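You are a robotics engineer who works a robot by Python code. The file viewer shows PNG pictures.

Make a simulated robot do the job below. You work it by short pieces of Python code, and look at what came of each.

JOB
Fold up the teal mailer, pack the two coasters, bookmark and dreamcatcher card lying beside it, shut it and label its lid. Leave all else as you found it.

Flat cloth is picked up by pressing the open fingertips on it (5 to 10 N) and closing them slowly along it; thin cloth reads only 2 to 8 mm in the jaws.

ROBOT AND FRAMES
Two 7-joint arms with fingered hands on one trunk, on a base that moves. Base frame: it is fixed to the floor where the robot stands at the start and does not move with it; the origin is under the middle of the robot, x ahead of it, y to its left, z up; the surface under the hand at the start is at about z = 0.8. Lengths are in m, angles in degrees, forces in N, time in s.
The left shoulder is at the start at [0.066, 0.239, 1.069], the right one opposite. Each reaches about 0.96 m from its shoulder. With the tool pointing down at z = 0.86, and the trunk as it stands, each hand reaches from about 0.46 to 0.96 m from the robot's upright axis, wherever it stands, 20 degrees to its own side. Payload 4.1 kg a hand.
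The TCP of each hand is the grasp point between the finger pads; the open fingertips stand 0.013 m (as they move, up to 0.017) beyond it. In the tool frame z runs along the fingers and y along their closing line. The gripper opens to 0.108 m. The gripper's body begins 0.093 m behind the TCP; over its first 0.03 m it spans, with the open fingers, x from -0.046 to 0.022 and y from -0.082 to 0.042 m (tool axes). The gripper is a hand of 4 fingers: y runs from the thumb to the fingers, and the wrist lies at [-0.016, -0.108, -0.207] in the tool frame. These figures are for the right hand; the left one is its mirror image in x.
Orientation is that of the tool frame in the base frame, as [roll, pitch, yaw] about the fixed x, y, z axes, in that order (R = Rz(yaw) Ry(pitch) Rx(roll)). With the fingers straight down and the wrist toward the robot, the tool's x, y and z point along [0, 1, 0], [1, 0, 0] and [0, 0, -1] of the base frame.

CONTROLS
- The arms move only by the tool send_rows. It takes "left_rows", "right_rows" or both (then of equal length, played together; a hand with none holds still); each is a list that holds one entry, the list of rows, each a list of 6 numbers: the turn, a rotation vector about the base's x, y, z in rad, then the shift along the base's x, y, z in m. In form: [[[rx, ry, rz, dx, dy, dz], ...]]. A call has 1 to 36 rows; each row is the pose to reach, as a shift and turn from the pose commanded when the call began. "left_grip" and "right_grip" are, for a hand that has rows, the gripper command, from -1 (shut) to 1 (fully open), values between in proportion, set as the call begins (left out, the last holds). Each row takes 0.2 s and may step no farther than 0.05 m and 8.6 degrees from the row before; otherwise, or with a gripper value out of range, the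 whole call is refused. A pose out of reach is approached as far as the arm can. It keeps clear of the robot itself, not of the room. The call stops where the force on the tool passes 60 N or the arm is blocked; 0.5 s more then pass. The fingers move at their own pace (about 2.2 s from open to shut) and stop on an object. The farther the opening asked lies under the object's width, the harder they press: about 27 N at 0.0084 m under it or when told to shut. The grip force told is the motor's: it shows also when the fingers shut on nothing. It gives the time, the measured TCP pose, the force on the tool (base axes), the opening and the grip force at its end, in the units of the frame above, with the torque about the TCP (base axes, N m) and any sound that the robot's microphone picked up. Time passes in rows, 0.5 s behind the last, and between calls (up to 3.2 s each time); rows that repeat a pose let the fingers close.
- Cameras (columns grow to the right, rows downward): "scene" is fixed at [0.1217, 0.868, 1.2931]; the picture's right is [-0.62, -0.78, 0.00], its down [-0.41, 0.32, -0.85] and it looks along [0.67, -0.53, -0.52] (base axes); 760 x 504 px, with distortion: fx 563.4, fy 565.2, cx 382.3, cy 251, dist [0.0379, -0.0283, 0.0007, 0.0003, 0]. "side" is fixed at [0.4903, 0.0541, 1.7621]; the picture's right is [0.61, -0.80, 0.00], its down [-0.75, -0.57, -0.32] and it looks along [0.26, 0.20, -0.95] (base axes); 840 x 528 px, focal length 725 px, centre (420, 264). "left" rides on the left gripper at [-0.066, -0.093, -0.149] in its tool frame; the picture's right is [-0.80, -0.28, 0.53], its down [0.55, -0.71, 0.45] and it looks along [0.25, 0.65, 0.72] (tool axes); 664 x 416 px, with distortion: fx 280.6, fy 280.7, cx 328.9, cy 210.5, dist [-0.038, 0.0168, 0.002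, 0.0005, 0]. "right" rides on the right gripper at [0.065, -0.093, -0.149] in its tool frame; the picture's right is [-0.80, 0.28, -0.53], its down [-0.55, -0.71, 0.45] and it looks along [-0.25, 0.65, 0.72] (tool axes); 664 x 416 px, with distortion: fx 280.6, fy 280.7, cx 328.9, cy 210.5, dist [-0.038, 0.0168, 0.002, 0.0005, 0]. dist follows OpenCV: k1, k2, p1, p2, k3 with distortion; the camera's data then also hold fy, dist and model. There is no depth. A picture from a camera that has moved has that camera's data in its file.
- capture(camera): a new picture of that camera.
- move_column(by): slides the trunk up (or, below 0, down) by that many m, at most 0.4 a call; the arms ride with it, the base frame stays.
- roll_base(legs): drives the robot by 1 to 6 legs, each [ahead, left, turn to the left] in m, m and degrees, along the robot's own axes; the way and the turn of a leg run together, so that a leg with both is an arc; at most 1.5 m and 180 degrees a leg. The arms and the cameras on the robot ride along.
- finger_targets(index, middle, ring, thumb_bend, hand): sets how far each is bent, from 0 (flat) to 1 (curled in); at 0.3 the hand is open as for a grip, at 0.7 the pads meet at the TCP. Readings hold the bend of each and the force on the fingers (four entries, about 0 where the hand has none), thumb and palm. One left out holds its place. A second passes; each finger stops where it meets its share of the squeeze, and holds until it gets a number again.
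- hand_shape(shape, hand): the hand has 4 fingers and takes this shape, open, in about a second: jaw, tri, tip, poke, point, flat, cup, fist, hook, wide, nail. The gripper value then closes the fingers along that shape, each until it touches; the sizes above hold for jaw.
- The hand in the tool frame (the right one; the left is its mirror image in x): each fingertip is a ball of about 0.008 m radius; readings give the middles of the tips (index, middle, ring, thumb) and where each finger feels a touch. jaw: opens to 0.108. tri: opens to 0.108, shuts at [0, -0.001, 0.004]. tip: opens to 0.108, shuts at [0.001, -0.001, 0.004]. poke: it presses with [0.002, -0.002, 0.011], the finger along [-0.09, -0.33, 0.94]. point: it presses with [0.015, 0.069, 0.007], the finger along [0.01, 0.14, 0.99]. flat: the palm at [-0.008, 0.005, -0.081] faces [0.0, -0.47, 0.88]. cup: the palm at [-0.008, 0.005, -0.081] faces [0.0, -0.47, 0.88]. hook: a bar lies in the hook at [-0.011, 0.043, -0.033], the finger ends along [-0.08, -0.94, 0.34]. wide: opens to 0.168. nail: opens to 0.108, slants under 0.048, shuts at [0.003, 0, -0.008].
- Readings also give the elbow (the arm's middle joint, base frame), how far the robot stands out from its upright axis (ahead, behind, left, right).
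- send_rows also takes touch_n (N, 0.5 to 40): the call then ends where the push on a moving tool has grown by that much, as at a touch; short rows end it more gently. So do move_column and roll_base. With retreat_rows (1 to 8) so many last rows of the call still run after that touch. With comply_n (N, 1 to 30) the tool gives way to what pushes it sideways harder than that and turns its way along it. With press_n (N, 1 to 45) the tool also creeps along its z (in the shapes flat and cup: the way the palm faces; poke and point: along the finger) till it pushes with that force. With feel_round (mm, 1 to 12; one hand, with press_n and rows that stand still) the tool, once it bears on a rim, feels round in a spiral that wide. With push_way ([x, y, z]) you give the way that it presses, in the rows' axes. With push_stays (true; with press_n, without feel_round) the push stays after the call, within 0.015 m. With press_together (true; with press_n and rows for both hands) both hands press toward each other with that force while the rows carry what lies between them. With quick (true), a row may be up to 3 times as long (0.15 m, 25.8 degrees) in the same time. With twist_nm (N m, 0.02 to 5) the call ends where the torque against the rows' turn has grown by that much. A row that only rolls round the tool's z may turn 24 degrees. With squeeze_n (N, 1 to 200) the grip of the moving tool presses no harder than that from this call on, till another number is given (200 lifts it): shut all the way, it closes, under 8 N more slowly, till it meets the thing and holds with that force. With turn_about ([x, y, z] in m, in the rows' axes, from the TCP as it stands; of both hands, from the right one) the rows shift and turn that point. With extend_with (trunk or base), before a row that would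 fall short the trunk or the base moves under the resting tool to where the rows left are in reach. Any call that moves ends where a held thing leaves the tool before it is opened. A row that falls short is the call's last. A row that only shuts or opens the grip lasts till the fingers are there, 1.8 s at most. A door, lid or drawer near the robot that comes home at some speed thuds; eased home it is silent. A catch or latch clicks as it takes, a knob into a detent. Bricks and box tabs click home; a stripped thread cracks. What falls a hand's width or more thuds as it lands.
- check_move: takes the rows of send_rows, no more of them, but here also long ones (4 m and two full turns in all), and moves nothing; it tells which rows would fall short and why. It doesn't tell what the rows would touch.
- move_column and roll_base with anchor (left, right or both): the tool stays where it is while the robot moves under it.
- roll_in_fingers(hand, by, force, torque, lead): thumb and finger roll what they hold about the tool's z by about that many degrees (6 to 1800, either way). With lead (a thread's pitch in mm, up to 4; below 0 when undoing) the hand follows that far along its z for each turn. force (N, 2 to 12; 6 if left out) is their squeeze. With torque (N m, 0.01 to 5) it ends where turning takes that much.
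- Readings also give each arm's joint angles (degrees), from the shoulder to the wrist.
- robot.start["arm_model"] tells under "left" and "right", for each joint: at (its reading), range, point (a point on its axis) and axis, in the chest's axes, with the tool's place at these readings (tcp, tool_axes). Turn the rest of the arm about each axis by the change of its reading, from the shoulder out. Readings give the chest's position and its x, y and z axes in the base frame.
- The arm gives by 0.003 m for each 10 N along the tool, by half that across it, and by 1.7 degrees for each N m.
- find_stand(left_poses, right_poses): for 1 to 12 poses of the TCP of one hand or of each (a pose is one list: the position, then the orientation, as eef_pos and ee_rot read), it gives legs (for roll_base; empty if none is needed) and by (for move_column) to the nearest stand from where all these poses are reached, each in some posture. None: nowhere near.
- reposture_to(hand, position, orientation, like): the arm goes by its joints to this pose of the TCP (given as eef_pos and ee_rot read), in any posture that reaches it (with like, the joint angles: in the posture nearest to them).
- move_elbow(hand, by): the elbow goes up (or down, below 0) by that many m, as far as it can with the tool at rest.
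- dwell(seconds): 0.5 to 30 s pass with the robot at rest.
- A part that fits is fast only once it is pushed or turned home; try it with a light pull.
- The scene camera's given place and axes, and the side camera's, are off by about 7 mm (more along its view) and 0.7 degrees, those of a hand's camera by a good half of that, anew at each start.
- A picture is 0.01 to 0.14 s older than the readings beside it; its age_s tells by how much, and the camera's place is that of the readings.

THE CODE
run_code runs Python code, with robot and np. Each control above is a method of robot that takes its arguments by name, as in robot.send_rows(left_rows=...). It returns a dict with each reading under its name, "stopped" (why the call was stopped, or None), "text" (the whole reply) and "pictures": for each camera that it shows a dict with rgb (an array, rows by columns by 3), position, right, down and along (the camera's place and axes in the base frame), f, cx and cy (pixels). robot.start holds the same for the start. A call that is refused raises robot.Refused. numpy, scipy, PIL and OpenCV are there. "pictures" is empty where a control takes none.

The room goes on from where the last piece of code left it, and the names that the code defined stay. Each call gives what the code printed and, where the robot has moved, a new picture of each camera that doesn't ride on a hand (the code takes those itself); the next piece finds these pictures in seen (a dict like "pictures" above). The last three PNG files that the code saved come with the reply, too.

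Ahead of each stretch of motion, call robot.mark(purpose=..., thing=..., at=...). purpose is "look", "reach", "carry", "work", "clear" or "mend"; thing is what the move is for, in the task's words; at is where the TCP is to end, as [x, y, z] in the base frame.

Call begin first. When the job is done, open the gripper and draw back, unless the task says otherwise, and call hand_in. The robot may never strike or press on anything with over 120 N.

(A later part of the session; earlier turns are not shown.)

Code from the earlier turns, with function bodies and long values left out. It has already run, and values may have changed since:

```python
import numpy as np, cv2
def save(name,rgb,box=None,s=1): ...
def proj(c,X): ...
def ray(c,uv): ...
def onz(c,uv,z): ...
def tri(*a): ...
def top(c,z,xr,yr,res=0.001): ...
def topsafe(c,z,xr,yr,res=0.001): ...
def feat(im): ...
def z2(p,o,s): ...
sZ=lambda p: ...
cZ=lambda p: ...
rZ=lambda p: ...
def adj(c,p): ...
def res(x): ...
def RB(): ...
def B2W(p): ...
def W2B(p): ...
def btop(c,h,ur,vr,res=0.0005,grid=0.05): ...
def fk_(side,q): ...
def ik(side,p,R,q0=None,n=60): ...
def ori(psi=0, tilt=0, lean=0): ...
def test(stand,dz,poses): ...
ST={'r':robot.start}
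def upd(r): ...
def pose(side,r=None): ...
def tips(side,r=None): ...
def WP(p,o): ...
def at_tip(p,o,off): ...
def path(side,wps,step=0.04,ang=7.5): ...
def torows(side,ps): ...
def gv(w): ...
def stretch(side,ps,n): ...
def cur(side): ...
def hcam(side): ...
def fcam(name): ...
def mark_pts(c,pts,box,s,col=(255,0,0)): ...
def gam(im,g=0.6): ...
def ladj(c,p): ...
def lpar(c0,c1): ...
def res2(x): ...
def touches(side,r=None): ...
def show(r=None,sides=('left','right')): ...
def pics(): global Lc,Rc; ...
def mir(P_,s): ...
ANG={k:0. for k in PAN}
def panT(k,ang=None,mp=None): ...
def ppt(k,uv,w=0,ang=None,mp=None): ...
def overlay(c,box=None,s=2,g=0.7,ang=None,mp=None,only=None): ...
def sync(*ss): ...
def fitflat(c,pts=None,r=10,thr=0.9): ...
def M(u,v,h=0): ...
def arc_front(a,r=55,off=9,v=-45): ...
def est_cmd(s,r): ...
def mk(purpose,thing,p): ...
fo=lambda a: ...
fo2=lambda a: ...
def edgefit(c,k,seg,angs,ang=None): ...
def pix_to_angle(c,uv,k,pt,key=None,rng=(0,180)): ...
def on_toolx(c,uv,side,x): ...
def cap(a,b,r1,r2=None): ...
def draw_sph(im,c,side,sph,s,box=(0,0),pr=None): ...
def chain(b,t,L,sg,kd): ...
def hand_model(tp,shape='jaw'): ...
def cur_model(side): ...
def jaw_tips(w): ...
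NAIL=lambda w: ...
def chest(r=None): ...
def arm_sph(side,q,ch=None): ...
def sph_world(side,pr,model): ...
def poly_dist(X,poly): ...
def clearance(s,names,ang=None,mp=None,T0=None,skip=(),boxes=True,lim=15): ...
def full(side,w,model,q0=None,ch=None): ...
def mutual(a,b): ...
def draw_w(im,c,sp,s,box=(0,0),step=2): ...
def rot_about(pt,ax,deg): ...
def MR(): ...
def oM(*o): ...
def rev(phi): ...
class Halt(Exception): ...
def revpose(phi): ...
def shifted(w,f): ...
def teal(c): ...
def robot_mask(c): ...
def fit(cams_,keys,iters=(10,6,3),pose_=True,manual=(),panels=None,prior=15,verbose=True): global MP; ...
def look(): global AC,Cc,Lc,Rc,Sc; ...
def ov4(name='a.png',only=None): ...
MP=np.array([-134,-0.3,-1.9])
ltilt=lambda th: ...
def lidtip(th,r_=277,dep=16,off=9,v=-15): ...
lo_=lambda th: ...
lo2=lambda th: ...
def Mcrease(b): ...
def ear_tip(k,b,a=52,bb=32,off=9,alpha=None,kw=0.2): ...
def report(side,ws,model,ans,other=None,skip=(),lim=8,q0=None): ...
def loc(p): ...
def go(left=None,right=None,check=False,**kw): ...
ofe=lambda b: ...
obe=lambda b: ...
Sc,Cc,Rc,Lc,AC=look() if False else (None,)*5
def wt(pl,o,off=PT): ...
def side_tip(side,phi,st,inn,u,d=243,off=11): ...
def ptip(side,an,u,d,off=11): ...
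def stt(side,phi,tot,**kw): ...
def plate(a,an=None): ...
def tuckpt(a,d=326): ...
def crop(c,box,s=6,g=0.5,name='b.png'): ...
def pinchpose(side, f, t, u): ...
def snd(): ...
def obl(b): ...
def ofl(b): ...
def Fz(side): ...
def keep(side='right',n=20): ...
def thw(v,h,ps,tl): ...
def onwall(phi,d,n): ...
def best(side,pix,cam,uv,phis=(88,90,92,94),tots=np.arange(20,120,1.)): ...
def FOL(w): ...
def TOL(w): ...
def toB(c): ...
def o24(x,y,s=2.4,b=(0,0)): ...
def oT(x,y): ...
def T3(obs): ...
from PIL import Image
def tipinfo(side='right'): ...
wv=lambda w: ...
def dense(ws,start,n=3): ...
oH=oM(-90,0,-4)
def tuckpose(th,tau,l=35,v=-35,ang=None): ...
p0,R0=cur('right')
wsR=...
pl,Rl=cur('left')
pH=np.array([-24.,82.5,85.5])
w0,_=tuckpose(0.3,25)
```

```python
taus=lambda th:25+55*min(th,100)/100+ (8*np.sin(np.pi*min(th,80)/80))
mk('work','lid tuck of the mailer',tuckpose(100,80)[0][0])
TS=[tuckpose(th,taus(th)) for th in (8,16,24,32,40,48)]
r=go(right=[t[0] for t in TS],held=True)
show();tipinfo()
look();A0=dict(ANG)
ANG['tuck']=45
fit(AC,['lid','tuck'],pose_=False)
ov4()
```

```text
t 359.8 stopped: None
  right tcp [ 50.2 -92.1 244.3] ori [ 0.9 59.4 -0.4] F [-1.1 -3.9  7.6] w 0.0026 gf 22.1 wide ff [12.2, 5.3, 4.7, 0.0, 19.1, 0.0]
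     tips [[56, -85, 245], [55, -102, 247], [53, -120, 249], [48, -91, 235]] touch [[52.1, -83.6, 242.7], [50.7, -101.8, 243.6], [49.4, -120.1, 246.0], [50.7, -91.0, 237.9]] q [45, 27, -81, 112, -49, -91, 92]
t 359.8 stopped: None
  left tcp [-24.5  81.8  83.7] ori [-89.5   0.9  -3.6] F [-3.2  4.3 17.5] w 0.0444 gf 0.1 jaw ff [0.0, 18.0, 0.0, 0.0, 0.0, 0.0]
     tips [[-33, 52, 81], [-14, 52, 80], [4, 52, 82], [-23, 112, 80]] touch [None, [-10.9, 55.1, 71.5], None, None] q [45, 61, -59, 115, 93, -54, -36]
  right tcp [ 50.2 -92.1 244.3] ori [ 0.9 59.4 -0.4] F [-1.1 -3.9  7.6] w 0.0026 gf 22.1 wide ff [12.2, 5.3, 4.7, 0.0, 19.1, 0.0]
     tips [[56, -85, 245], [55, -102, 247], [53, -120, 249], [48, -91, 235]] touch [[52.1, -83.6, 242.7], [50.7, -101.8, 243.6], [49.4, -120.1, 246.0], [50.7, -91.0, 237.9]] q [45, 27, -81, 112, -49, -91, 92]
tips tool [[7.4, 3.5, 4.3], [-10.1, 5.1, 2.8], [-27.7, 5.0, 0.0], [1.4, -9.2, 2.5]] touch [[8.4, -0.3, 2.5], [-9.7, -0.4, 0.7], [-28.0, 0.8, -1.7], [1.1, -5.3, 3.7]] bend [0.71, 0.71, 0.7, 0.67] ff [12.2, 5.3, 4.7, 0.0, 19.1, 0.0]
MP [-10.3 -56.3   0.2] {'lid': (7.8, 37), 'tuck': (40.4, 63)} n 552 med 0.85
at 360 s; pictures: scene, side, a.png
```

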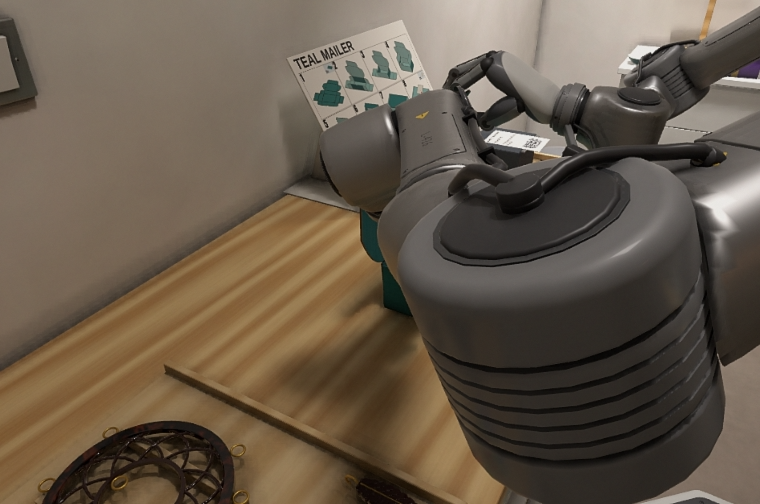

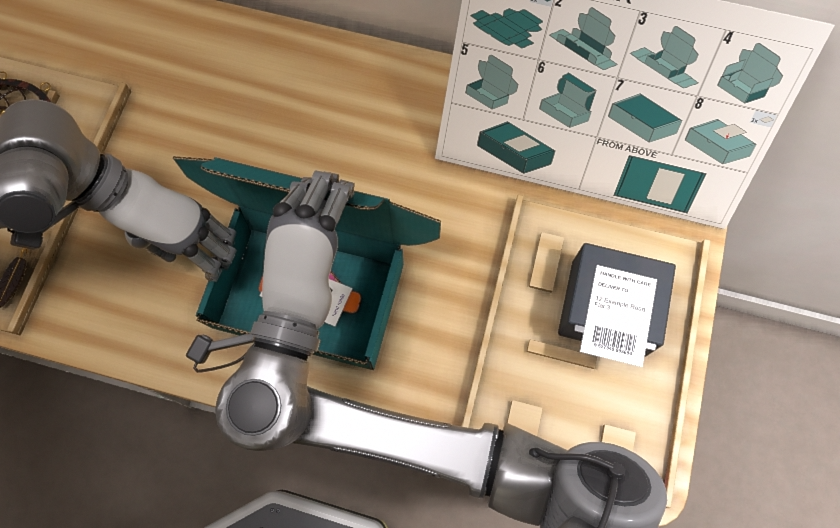

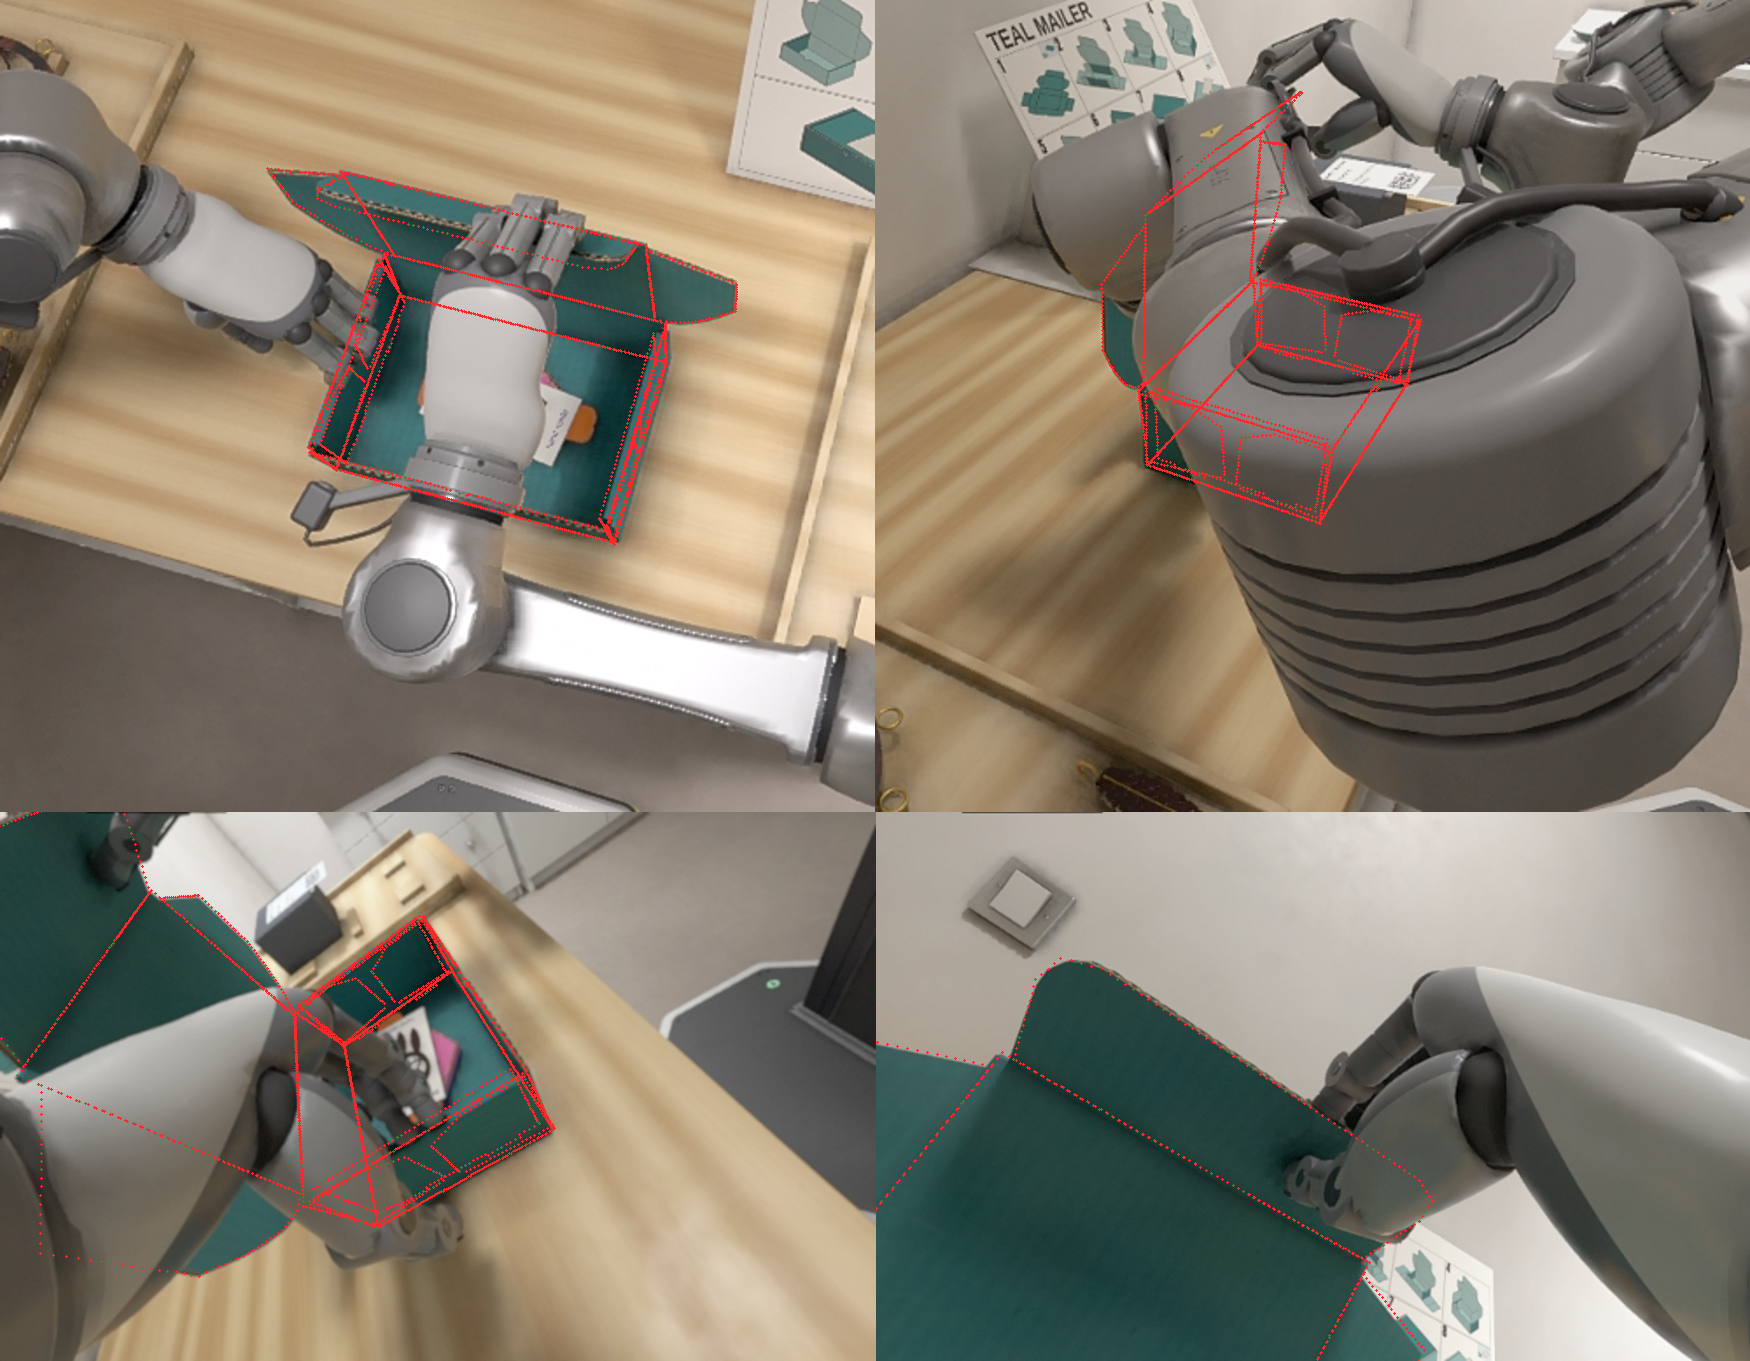

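```python
TS=[tuckpose(th,min(taus(th),80),l=35.5,ang=A0) for th in (56,64,72,80,88,96,104,112)]
report('right',[t[0] for t in TS[-2:]],hand_model(jaw_tips(2)),[t[1] for t in TS[-2:]],other=full('left',cur('left'),cur_model('left')),lim=30)
r=go(right=[t[0] for t in TS],held=True)
show();tipinfo()
look()
ANG['tuck']=100;ANG['lid']=3
fit(AC,['lid','tuck'],pose_=False)
ov4()
```

```text
0 [ 40 -91 207] {'arm/front': 22, 'indextip/lid': 26, 'middletip/lid': 26, 'ringtip/lid': 30, 'thumbtip/lid': 29, 'index/tuck': 11, 'indextip/tuck': -2, 'middle/tuck': 17, 'middletip/tuck': -2, 'ring/tuck': 17, 'ringtip/tuck': -1, 'thumb/tuck': -5, 'thumbtip/tuck': -3, 'arm/feR': 26, 'arm/sideR': 28} ('cam', 'index', 89) [ 93 -93 109] 
1 [ 42 -91 202] {'arm/front': 20, 'indextip/lid': 24, 'middletip/lid': 24, 'ringtip/lid': 28, 'thumbtip/lid': 28, 'index/tuck': 13, 'indextip/tuck': -3, 'middle/tuck': 17, 'middletip/tuck': -3, 'ring/tuck': 18, 'ringtip/tuck': -1, 'thumb/tuck': -9, 'thumbtip/tuck': -5, 'arm/feR': 24, 'arm/sideR': 27, 'arm/stripR': 30, 'arm/inR': 30} ('cam', 'index', 87) [ 92 -93 110] 
t 361.9 stopped: None
  right tcp [ 40.  -92.  206.6] ori [-1.9 81.   1.9] F [ 0.4 -4.  16.7] w 0.0026 gf 22.0 wide ff [19.8, 9.5, 5.4, 0.0, 18.5, 0.0]
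     tips [[45, -81, 212], [44, -102, 213], [40, -120, 211], [40, -91, 197]] touch [[46.1, -80.8, 207.5], [49.6, -98.9, 208.0], [41.1, -119.7, 205.9], [38.5, -90.7, 202.6]] q [43, 24, -88, 93, -74, -94, 110]
t 361.9 stopped: None
  left tcp [-24.5  81.7  84.1] ori [-89.5   0.9  -3.6] F [-2.3  5.4 20. ] w 0.0441 gf 0.1 jaw ff [0.0, 19.2, 0.0, 0.0, 0.0, 0.0]
     tips [[-33, 52, 81], [-14, 52, 80], [4, 52, 83], [-23, 111, 80]] touch [None, [-11.2, 54.3, 70.6], None, None] q [45, 61, -59, 115, 93, -54, -36]
  right tcp [ 40.  -92.  206.6] ori [-1.9 81.   1.9] F [ 0.4 -4.  16.7] w 0.0026 gf 22.0 wide ff [19.8, 9.5, 5.4, 0.0, 18.5, 0.0]
     tips [[45, -81, 212], [44, -102, 213], [40, -120, 211], [40, -91, 197]] touch [[46.1, -80.8, 207.5], [49.6, -98.9, 208.0], [41.1, -119.7, 205.9], [38.5, -90.7, 202.6]] q [43, 24, -88, 93, -74, -94, 110]
tips tool [[10.9, 5.9, 4.1], [-9.9, 7.4, 3.2], [-28.4, 4.2, -0.3], [1.2, -9.2, 1.7]] touch [[11.2, 1.8, 5.9], [-6.9, 2.9, 9.3], [-27.7, -0.4, 1.2], [1.2, -4.2, -0.8]] bend [0.7, 0.7, 0.71, 0.67] ff [19.8, 9.5, 5.4, 0.0, 18.5, 0.0]
MP [-10.3 -56.3   0.2] {'lid': (5.6, 60), 'tuck': (105.3, 89)} n 572 med 0.55
at 362 s; pictures: scene, side, a.png
```

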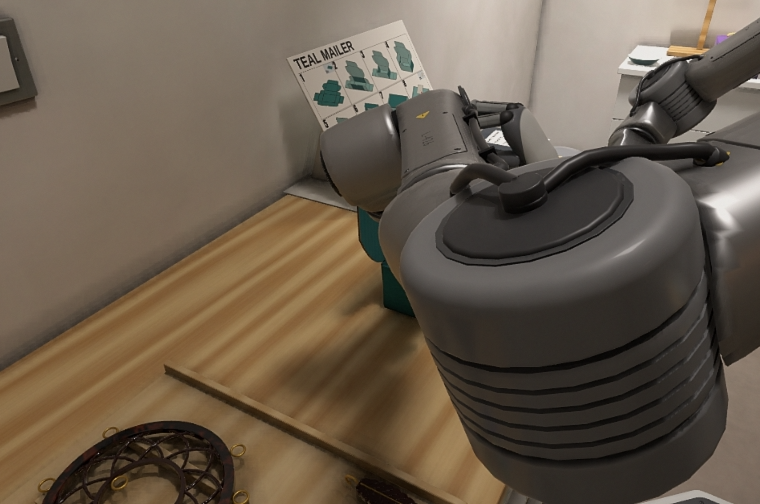

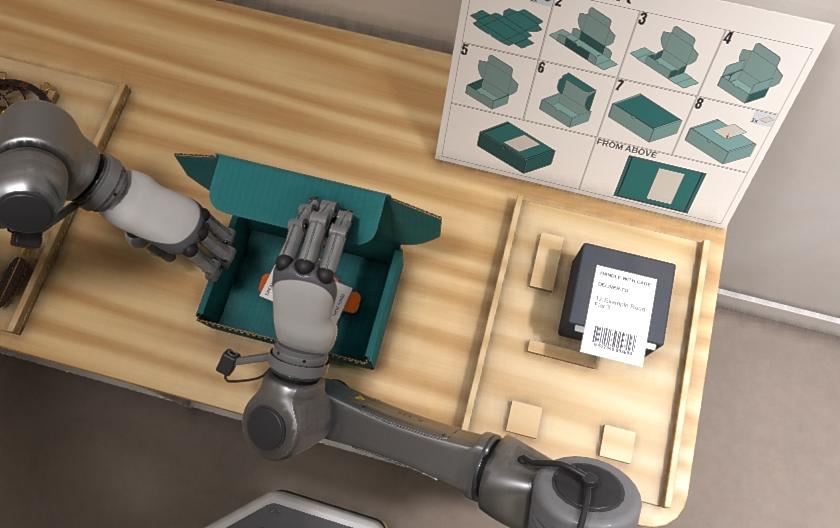

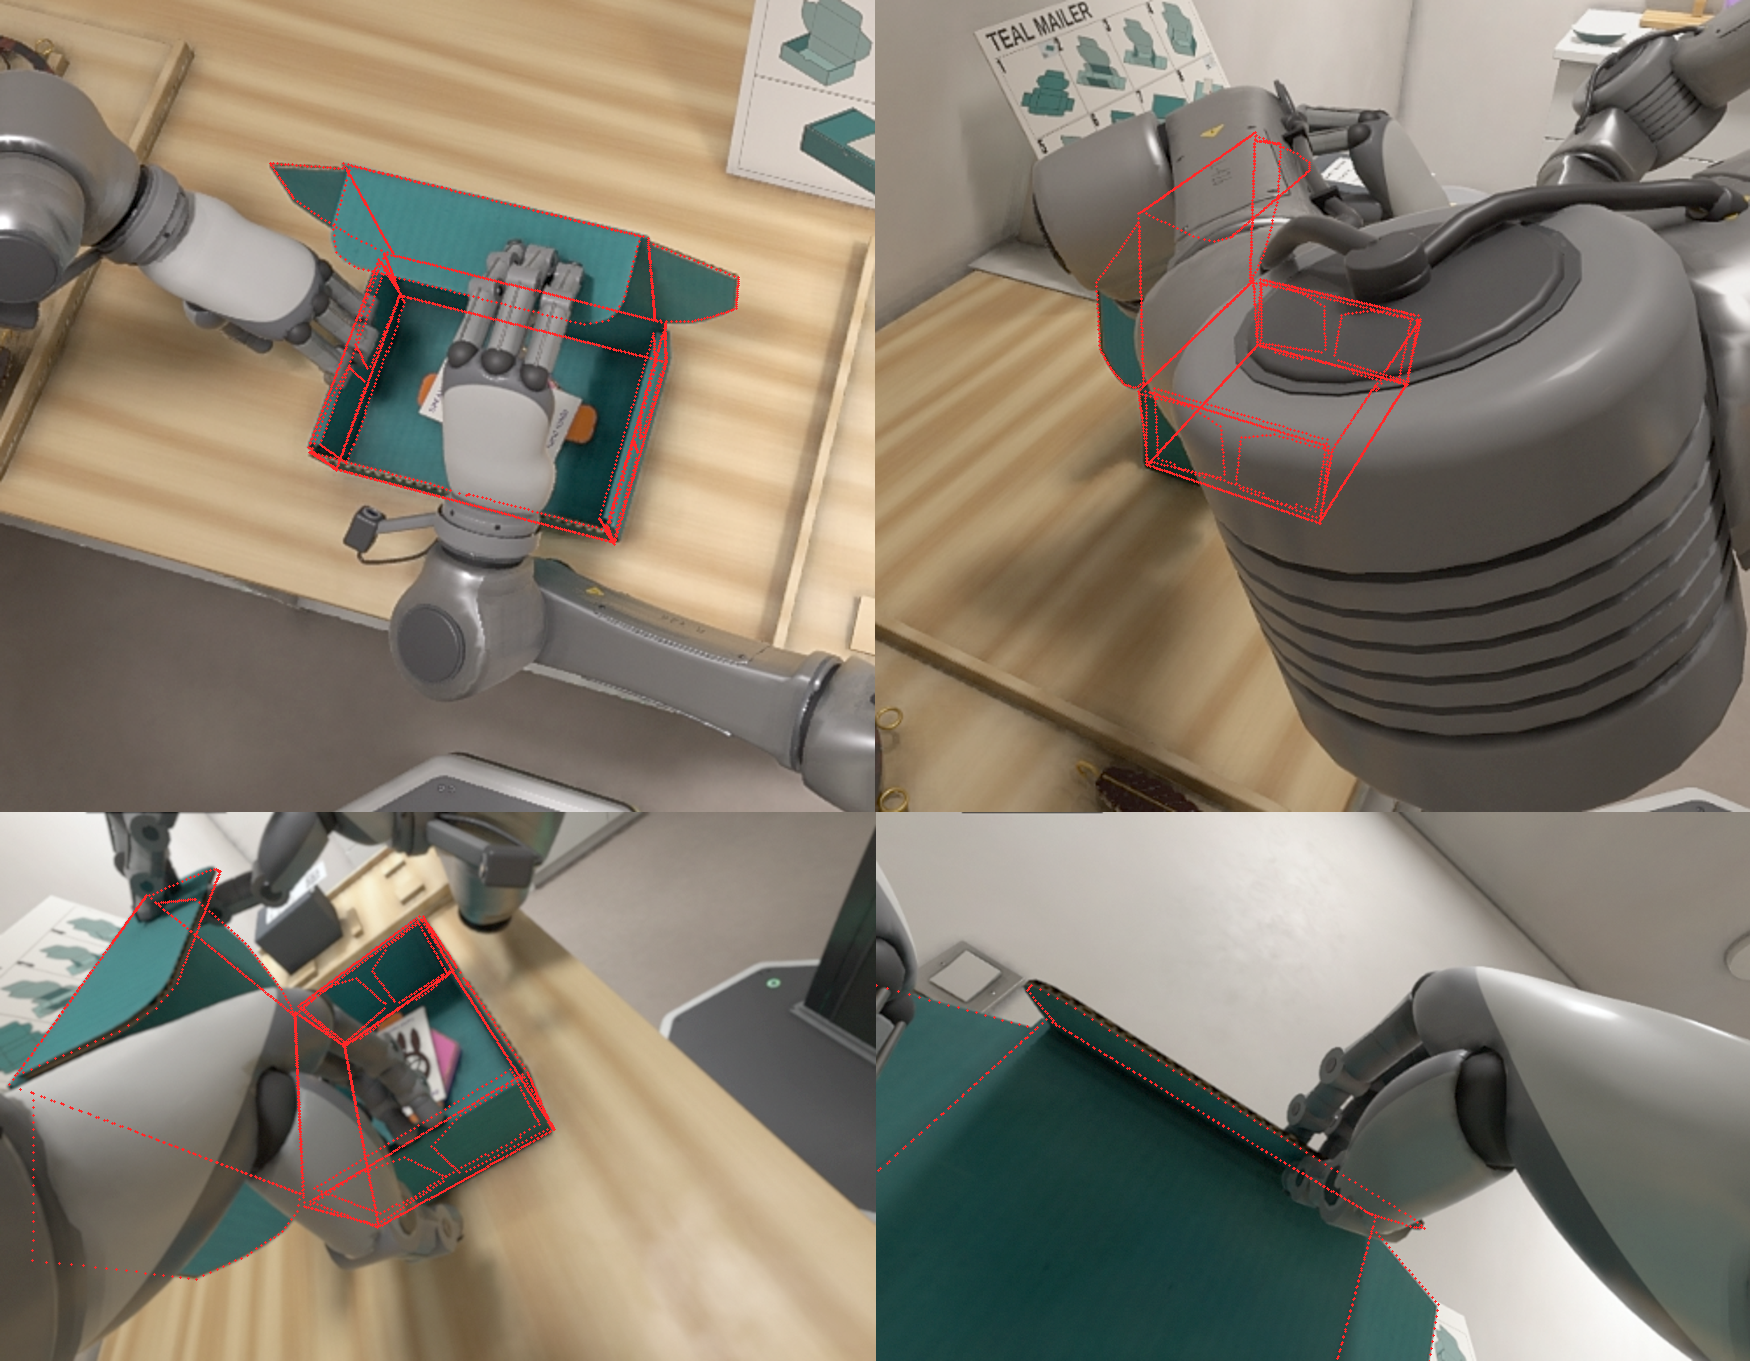

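```python
A1=dict(ANG);A1.update(lid=4,tuck=54)
FT=np.array([-9.5,61.,3.])
def flappose(side,beta,d=48,a=92,gap=9.5,R=None,off=FT,ang=None):
    an=dict(A1 if ang is None else ang);k='lfR' if side=='right' else 'lfL';an[k]=beta;s=-1 if side=='right' else 1
    p=ppt(k,(143.5+a,s*(102+d)),-gap,an)[0]
    if R is None: R=oM(0,0,-s*82)
    o=off*np.array([-s,1,1])
    return (p-R@o,R),an
w1,_=tuckpose(66,72,l=38,ang=A0)
f0,_=flappose('right',-6,d=80,gap=12)
f1,_=flappose('right',0)
wsR=[(w1[0],w1[1],9),(w1[0]+[-52,-35,8],oM(0,66,5)),(np.array([-5.,-215,205]),oM(0,35,50)),(f0[0]+[-6,-14,4],oM(0,4,78)),f0,f1]
oL=full('left',cur('left'),cur_model('left'))
report('right',dense(wsR,cur('right'),2)[1:],hand_model(jaw_tips(100)),A1,other=oL,lim=14)
FS=[flappose('right',b) for b in (0,20,40,60,80,100,120,135,146)]
report('right',[f[0] for f in FS],hand_model(jaw_tips(108)),[f[1] for f in FS],other=oL,lim=10)
print(go(right=wsR+[f[0] for f in FS],check=True)['text'][:100])
```

```text
0 [ 41 -91 232] {} ('cam', 'index', 101) [102 -91 101] 
1 [  15 -109  236] {} ('thumbtip', 'middle', 141) [110 -91 100] 
2 [ -11 -126  240] {} ('thumbtip', 'middle', 160) [118 -90  98] 
3 [  -8 -171  222] {} ('thumbtip', 'middle', 194) [125 -64 127] 
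4 [  -5 -215  205] {} ('thumbtip', 'middle', 237) [114 -19 170] 
5 [  13 -234  189] {} ('thumbtip', 'middle', 250) [104  13 166] 
6 [  30 -252  174] {} ('thumbtip', 'middle', 267) [ 93  28 170] 
7 [  33 -245  172] {} ('thumbtip', 'middle', 260) [ 92  27 170] 
8 [  36 -238  170] {'indextip/lfR': 11} ('thumbtip', 'middle', 252) [ 92  26 170] 
9 [  31 -223  170] {'index/lfR': 8, 'indextip/lfR': 0, 'middletip/lfR': 2, 'ringtip/lfR': 5} ('thumbtip', 'middle', 238) [ 94  23 170] 
10 [  25 -208  170] {'index/lfR': -6, 'indextip/lfR': -9, 'middle/lfR': 4, 'middletip/lfR': -4, 'ring/lfR': 6, 'ringtip/lfR': -3} ('thumbtip', 'middle', 224) [ 95  21 170] 
0 [  25 -208  170] {'index/lfR': -7, 'indextip/lfR': -7, 'middle/lfR': 6, 'middletip/lfR': 0, 'ring/lfR': 7, 'ringtip/lfR': 1} ('thumbtip', 'middle', 224) [ 96  20 168] 
1 [   8 -208  171] {'index/lfR': -3, 'indextip/lfR': -4, 'middletip/lfR': 0, 'ringtip/lfR': 3} ('thumbtip', 'middle', 227) [ 99  19 168] 
2 [  -8 -203  172] {'index/lfR': 2, 'indextip/lfR': -4, 'middletip/lfR': -1, 'ringtip/lfR': 4} ('middletip', 'ring', 224) [101  17 169] 
3 [ -21 -192  172] {'index/lfR': 7, 'indextip/lfR': -5, 'middletip/lfR': -1, 'ringtip/lfR': 5} ('middletip', 'ring', 212) [104  15 169] 
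4 [ -30 -178  173] {'indextip/lfR': -5, 'middletip/lfR': -2, 'ringtip/lfR': 5} ('middletip', 'middle', 197) [106  12 170] 
5 [ -33 -161  173] {'indextip/lfR': -4, 'middletip/lfR': -2, 'ringtip/lfR': 4} ('middletip', 'middle', 180) [107   9 170] 
6 [ -31 -144  173] {'indextip/lfR': -4, 'middletip/lfR': -2, 'ringtip/lfR': 3} ('middletip', 'ring', 164) [106   7 170] 
7 [ -25 -133  173] {'indextip/lfR': -3, 'middle/lfR': 6, 'middletip/lfR': -2, 'ringtip/lfR': 2} ('middletip', 'ring', 154) [106   5 170] 
8 [ -19 -125  172] {'indextip/lfR': -2, 'middle/lfR': 2, 'middletip/lfR': -2, 'ring/lfR': 9, 'ringtip/lfR': 1} ('middletip', 'ring', 148) [105   5 170] 
31 rows: every row is in reach
every row is in reach
right fingertips at the last pose, as now bent (base frame): [[0.631, 0.286, 0
at 362 s; pictures: scene, side
```

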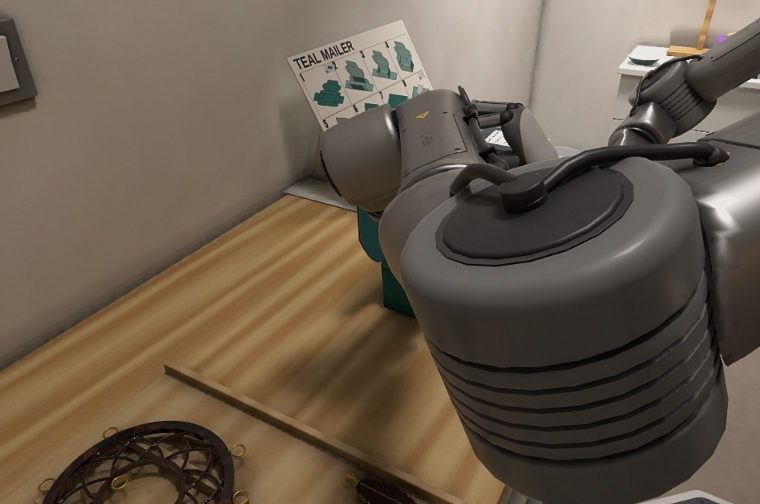

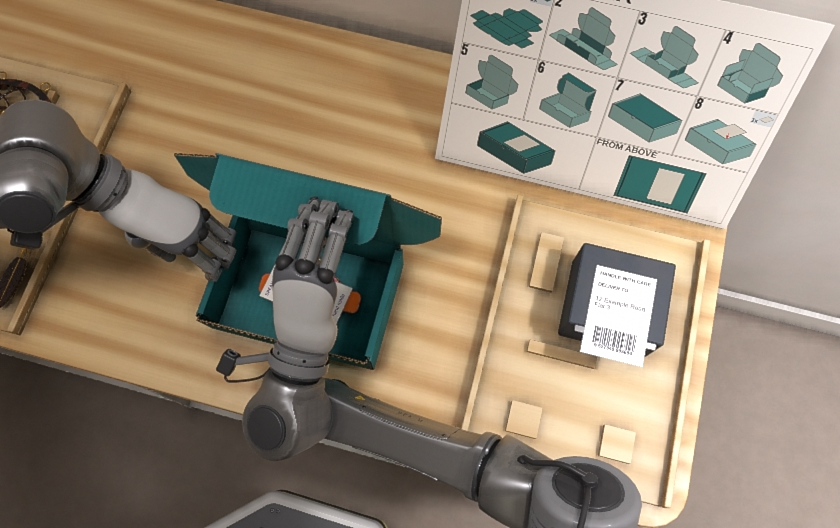

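```python
mk('clear','lid tuck of the mailer',wsR[1][0])
r=go(right=[(w1[0],w1[1],7)]+wsR[1:2],rg=wv(104),quiet=True)
mk('reach','right lid flap of the mailer',f1[0])
r=go(right=wsR[2:5])
show();print(W2B(np.array(ST['r']['right_elbow']))*1000)
look()
ANG['tuck']=54;ANG['lid']=4
fit(AC,['lid','tuck','lfR'],pose_=False)
ov4()
```

```text
t 367.4 stopped: None
  right tcp [  34.6 -240.9  169.2] ori [ 0.4 -0.3 82. ] F [ 0.5 -0.2  0.1] w 0.1038 gf 0.1 wide ff [0.0, 0.0, 0.1, 0.0, 0.1, 0.0]
     tips [[94, -236, 177], [93, -237, 158], [95, -245, 142], [-26, -241, 162]] touch None q [14, 48, -38, 95, -32, 21, 161]
t 367.4 stopped: None
  left tcp [-23.1  82.6  83.8] ori [-89.7   0.9  -3.6] F [-3.1  5.6 17.9] w 0.0444 gf 0.0 jaw ff [0.0, 18.2, 0.0, 0.1, 0.0, 0.1]
     tips [[-32, 52, 81], [-13, 53, 79], [5, 53, 82], [-22, 112, 80]] touch [None, [-9.9, 54.2, 70.7], None, None] q [45, 61, -58, 115, 93, -54, -36]
  right tcp [  34.6 -240.9  169.2] ori [ 0.4 -0.3 82. ] F [ 0.5 -0.2  0.1] w 0.1038 gf 0.1 wide ff [0.0, 0.0, 0.1, 0.0, 0.1, 0.0]
     tips [[94, -236, 177], [93, -237, 158], [95, -245, 142], [-26, -241, 162]] touch None q [14, 48, -38, 95, -32, 21, 161]
[-375.7 -592.   206.6]
MP [-10.3 -56.3   0.2] {'lid': (2.9, 55), 'tuck': (55.4, 113), 'lfR': (2.6, 74)} n 706 med 0.65
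at 367 s; pictures: scene, side, a.png
```

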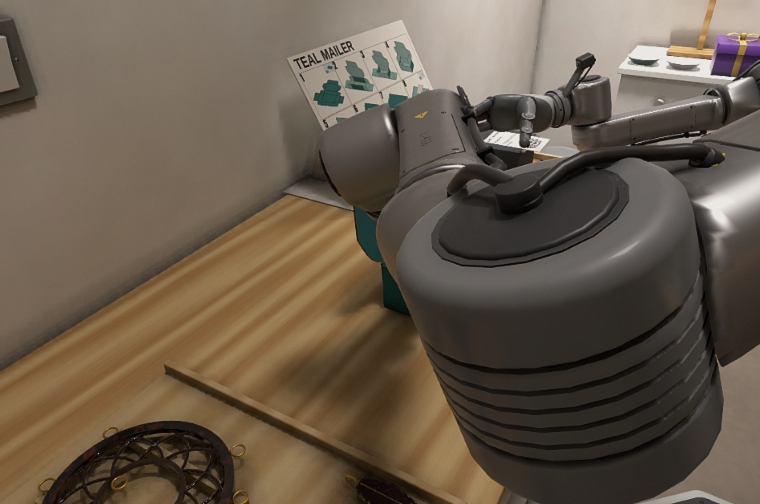

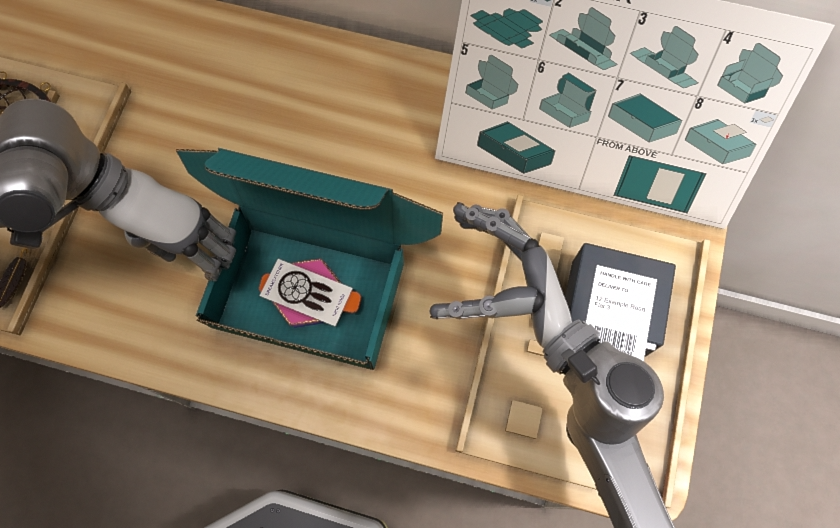

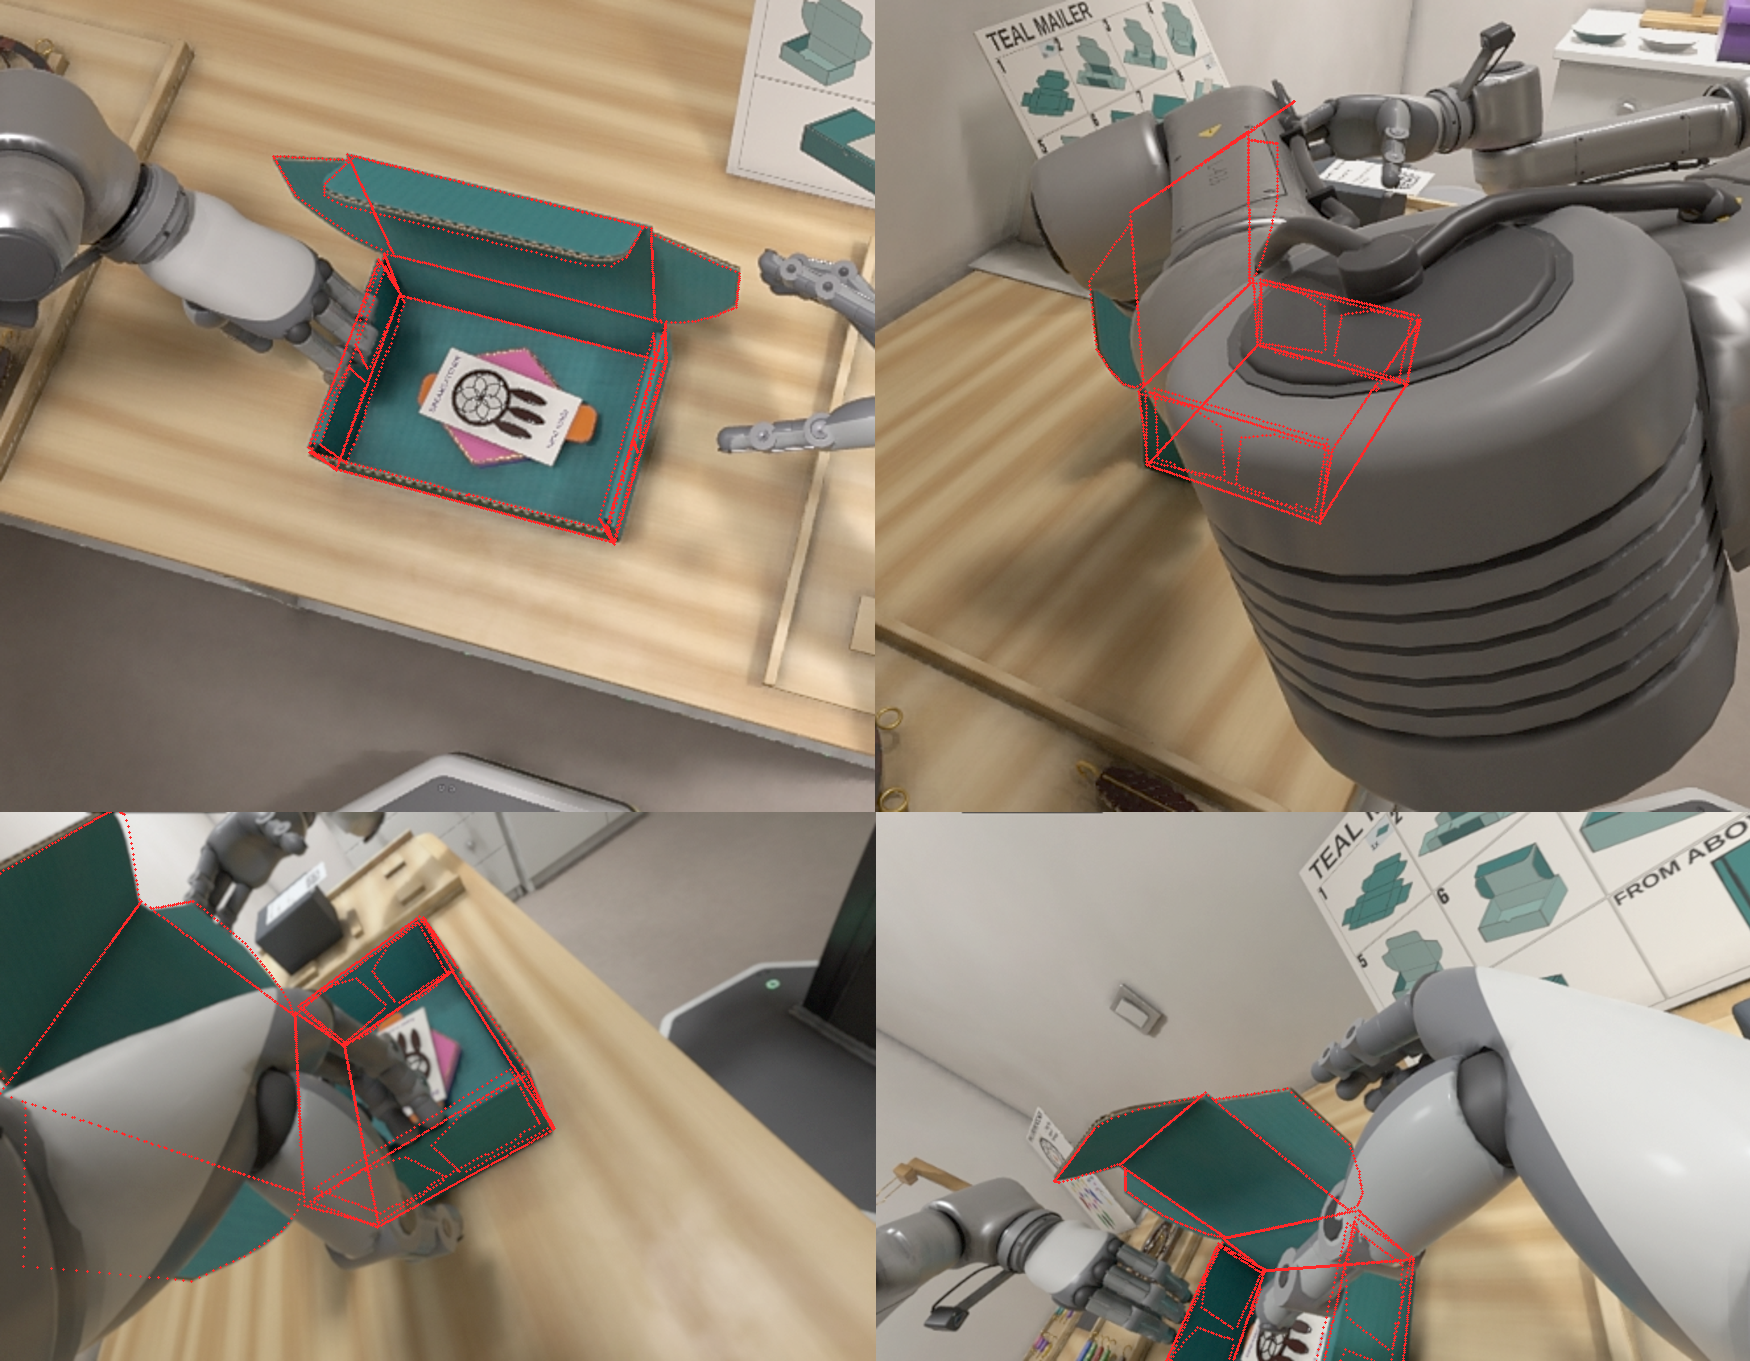

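```python
A1=dict(ANG);A1.update(lid=4,lfR=0)
FT=np.array([-9.5,59.,3.])
fp=lambda b,**k:flappose('right',b,off=FT,a=k.pop('a',86),**k)
mk('work','right lid flap of the mailer',fp(146)[0][0])
ws=[fp(-8,d=52,gap=11)[0]]+[fp(b,d=47)[0] for b in (0,10,20,30,40,50,62,74,86)]
r=go(right=[(w[0],w[1],14) for w in ws])
show();tipinfo()
look()
ANG['lfR']=85;ANG['lid']=6
fit(AC,['lid','tuck','lfR'],pose_=True)
ov4()
```

```text
t 370.2 stopped: None
  right tcp [ -28.  -172.9  167.3] ori [-0.   0.  82.1] F [ 1.5 -1.6  1.2] w 0.1045 gf 0.1 wide ff [2.1, 0.0, 0.1, 0.0, 0.0, 0.0]
     tips [[28, -166, 174], [32, -170, 156], [32, -177, 141], [-88, -172, 160]] touch [[5.3, -210.5, 180.5], None, None, None] q [11, 47, -46, 110, -23, 5, 148]
t 370.2 stopped: None
  left tcp [-22.7  80.4  82.8] ori [-89.6   1.   -3.5] F [-1.6  2.3 17.2] w 0.046 gf 0.1 jaw ff [0.0, 17.8, 0.0, 0.0, 0.0, 0.0]
     tips [[-31, 50, 80], [-13, 49, 79], [6, 51, 81], [-20, 111, 78]] touch [None, [-9.3, 49.8, 69.8], None, None] q [45, 61, -58, 115, 93, -54, -36]
  right tcp [ -28.  -172.9  167.3] ori [-0.   0.  82.1] F [ 1.5 -1.6  1.2] w 0.1045 gf 0.1 wide ff [2.1, 0.0, 0.1, 0.0, 0.0, 0.0]
     tips [[28, -166, 174], [32, -170, 156], [32, -177, 141], [-88, -172, 160]] touch [[5.3, -210.5, 180.5], None, None, None] q [11, 47, -46, 110, -23, 5, 148]
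tips tool [[7.9, 56.3, 5.6], [-10.4, 60.2, 4.0], [-26.8, 60.3, -0.4], [-6.9, -60.3, 1.5]] touch [[7.9, 33.3, -39.0], None, None, None] bend [0.32, 0.31, 0.31, 0.31] ff [2.1, 0.0, 0.1, 0.0, 0.0, 0.0]
MP [-16.4 -63.   -3.3] {'lid': (8.6, 5), 'tuck': (55.4, 2), 'lfR': (105.1, 9)} n 467 med 0.8
at 370 s; pictures: scene, side, a.png
```

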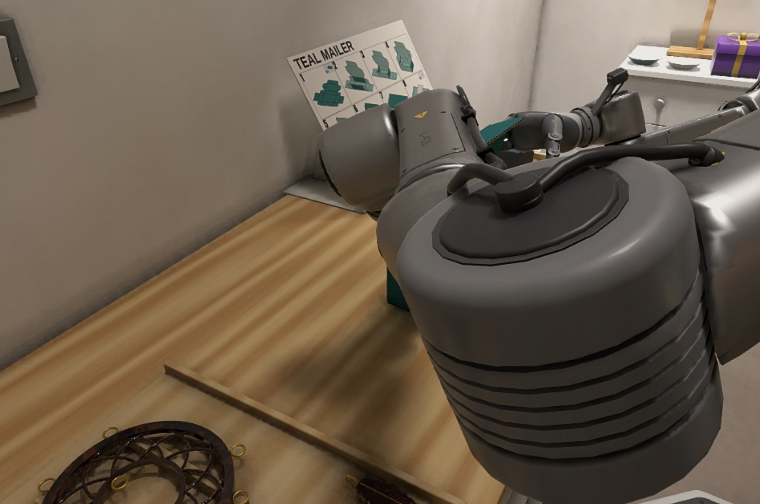

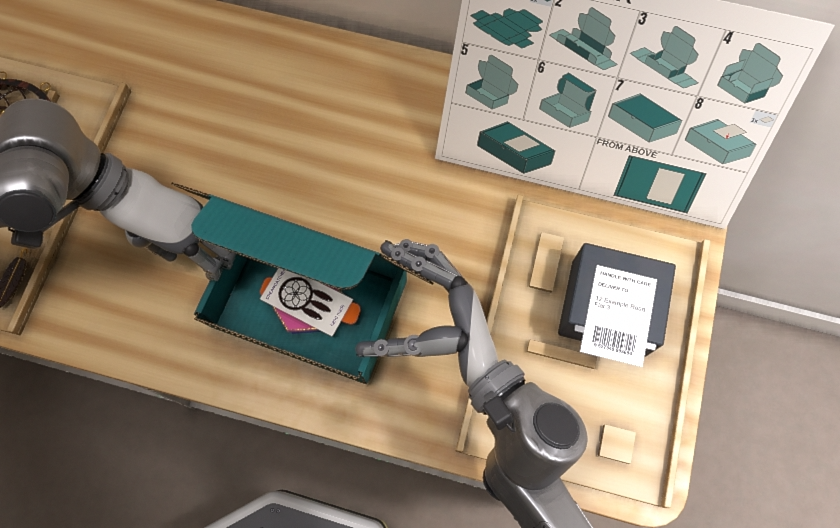

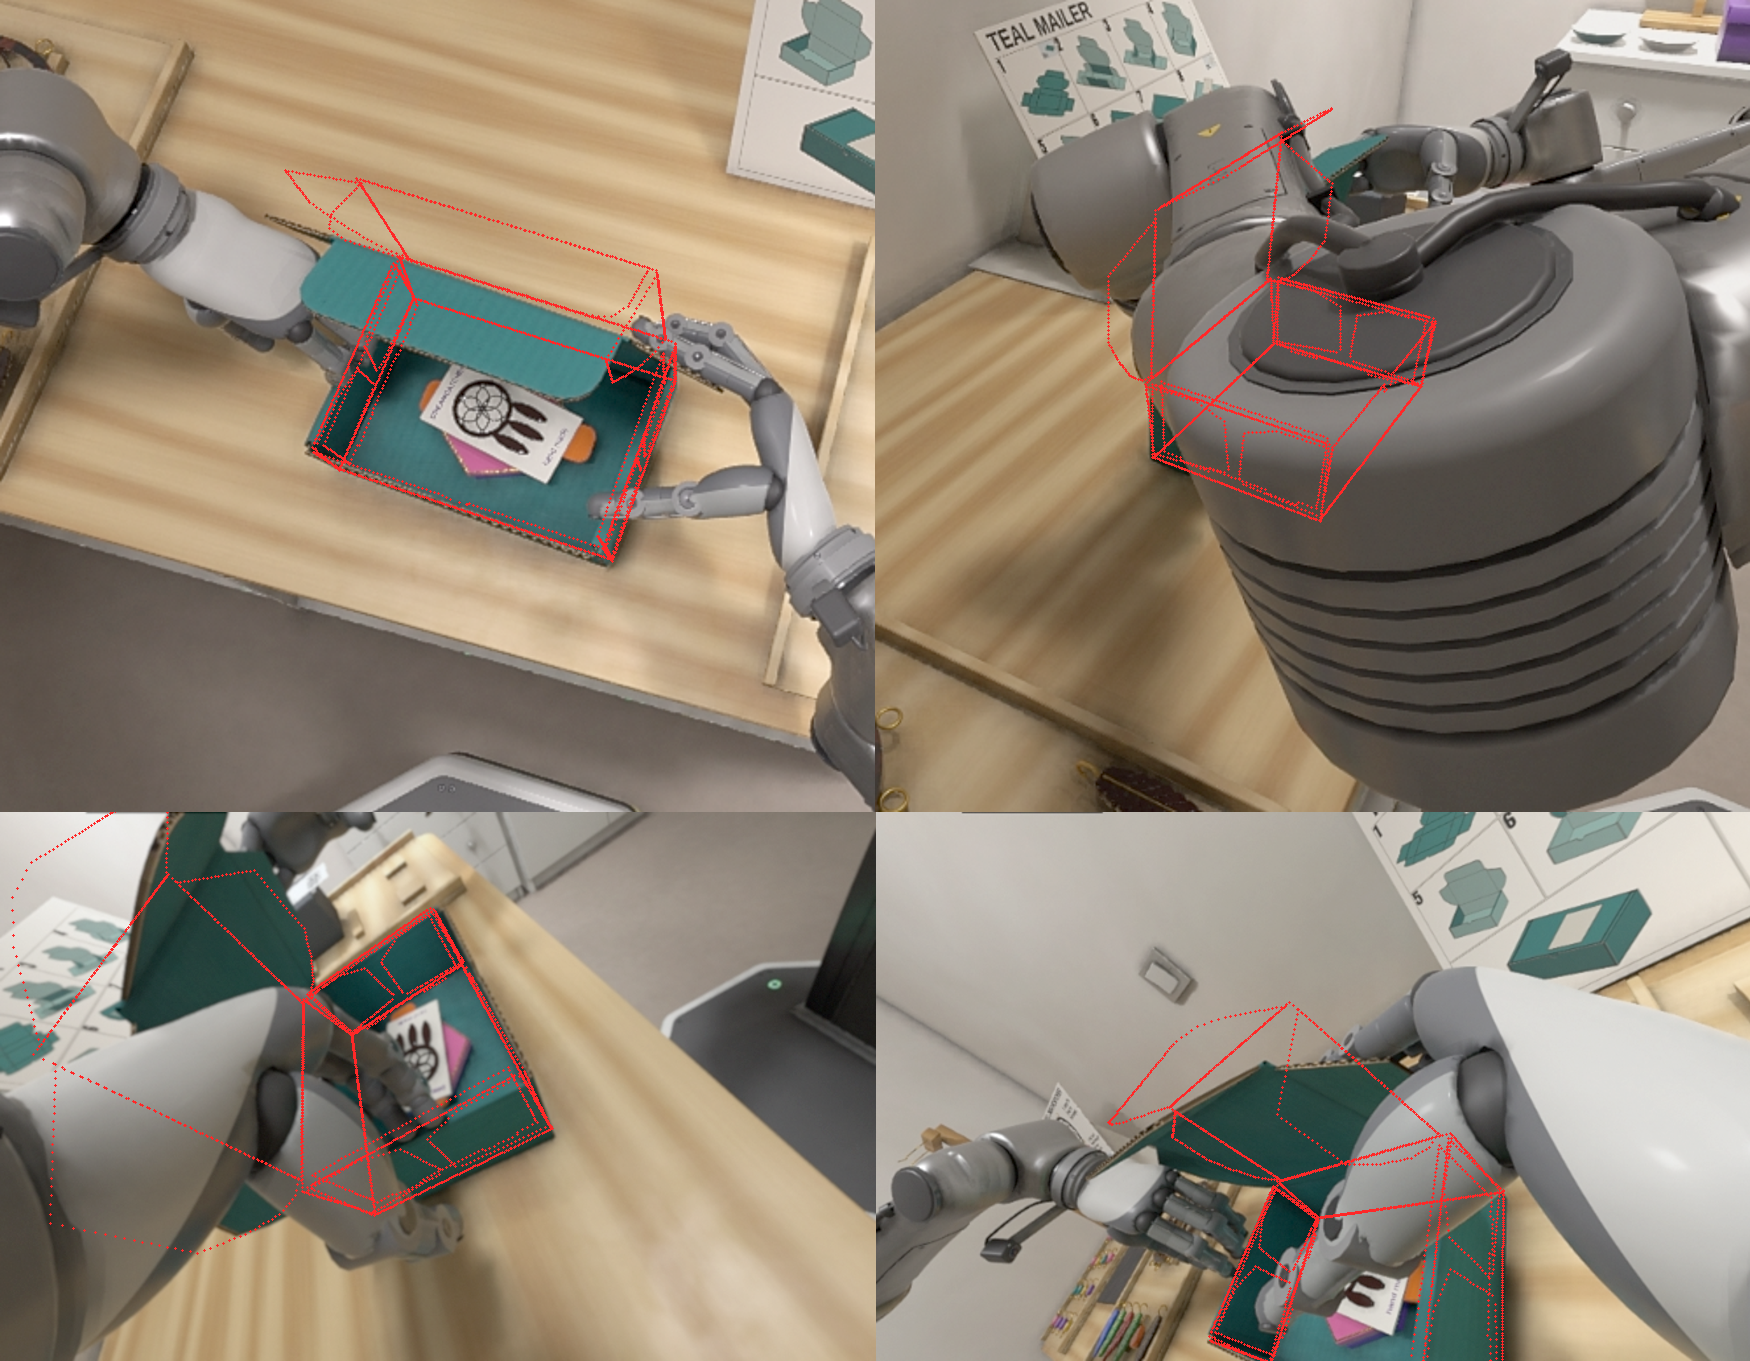

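```python
MP[:]=[-20,-62,-5];ANG.update(lid=34,lfR=8,lfL=0,tuck=55,back=86)
fit(AC,['back','lid','tuck','lfR','lfL'],iters=(14,10,6,3))
ov4()
```

```text
MP [-19.1 -62.7  -5.3] {'back': (85.9, 47), 'lid': (41.5, 73), 'tuck': (114.2, 4), 'lfR': (-2.4, 5), 'lfL': (-13.7, 18)} n 645 med 0.64
at 370 s; pictures: a.png
```

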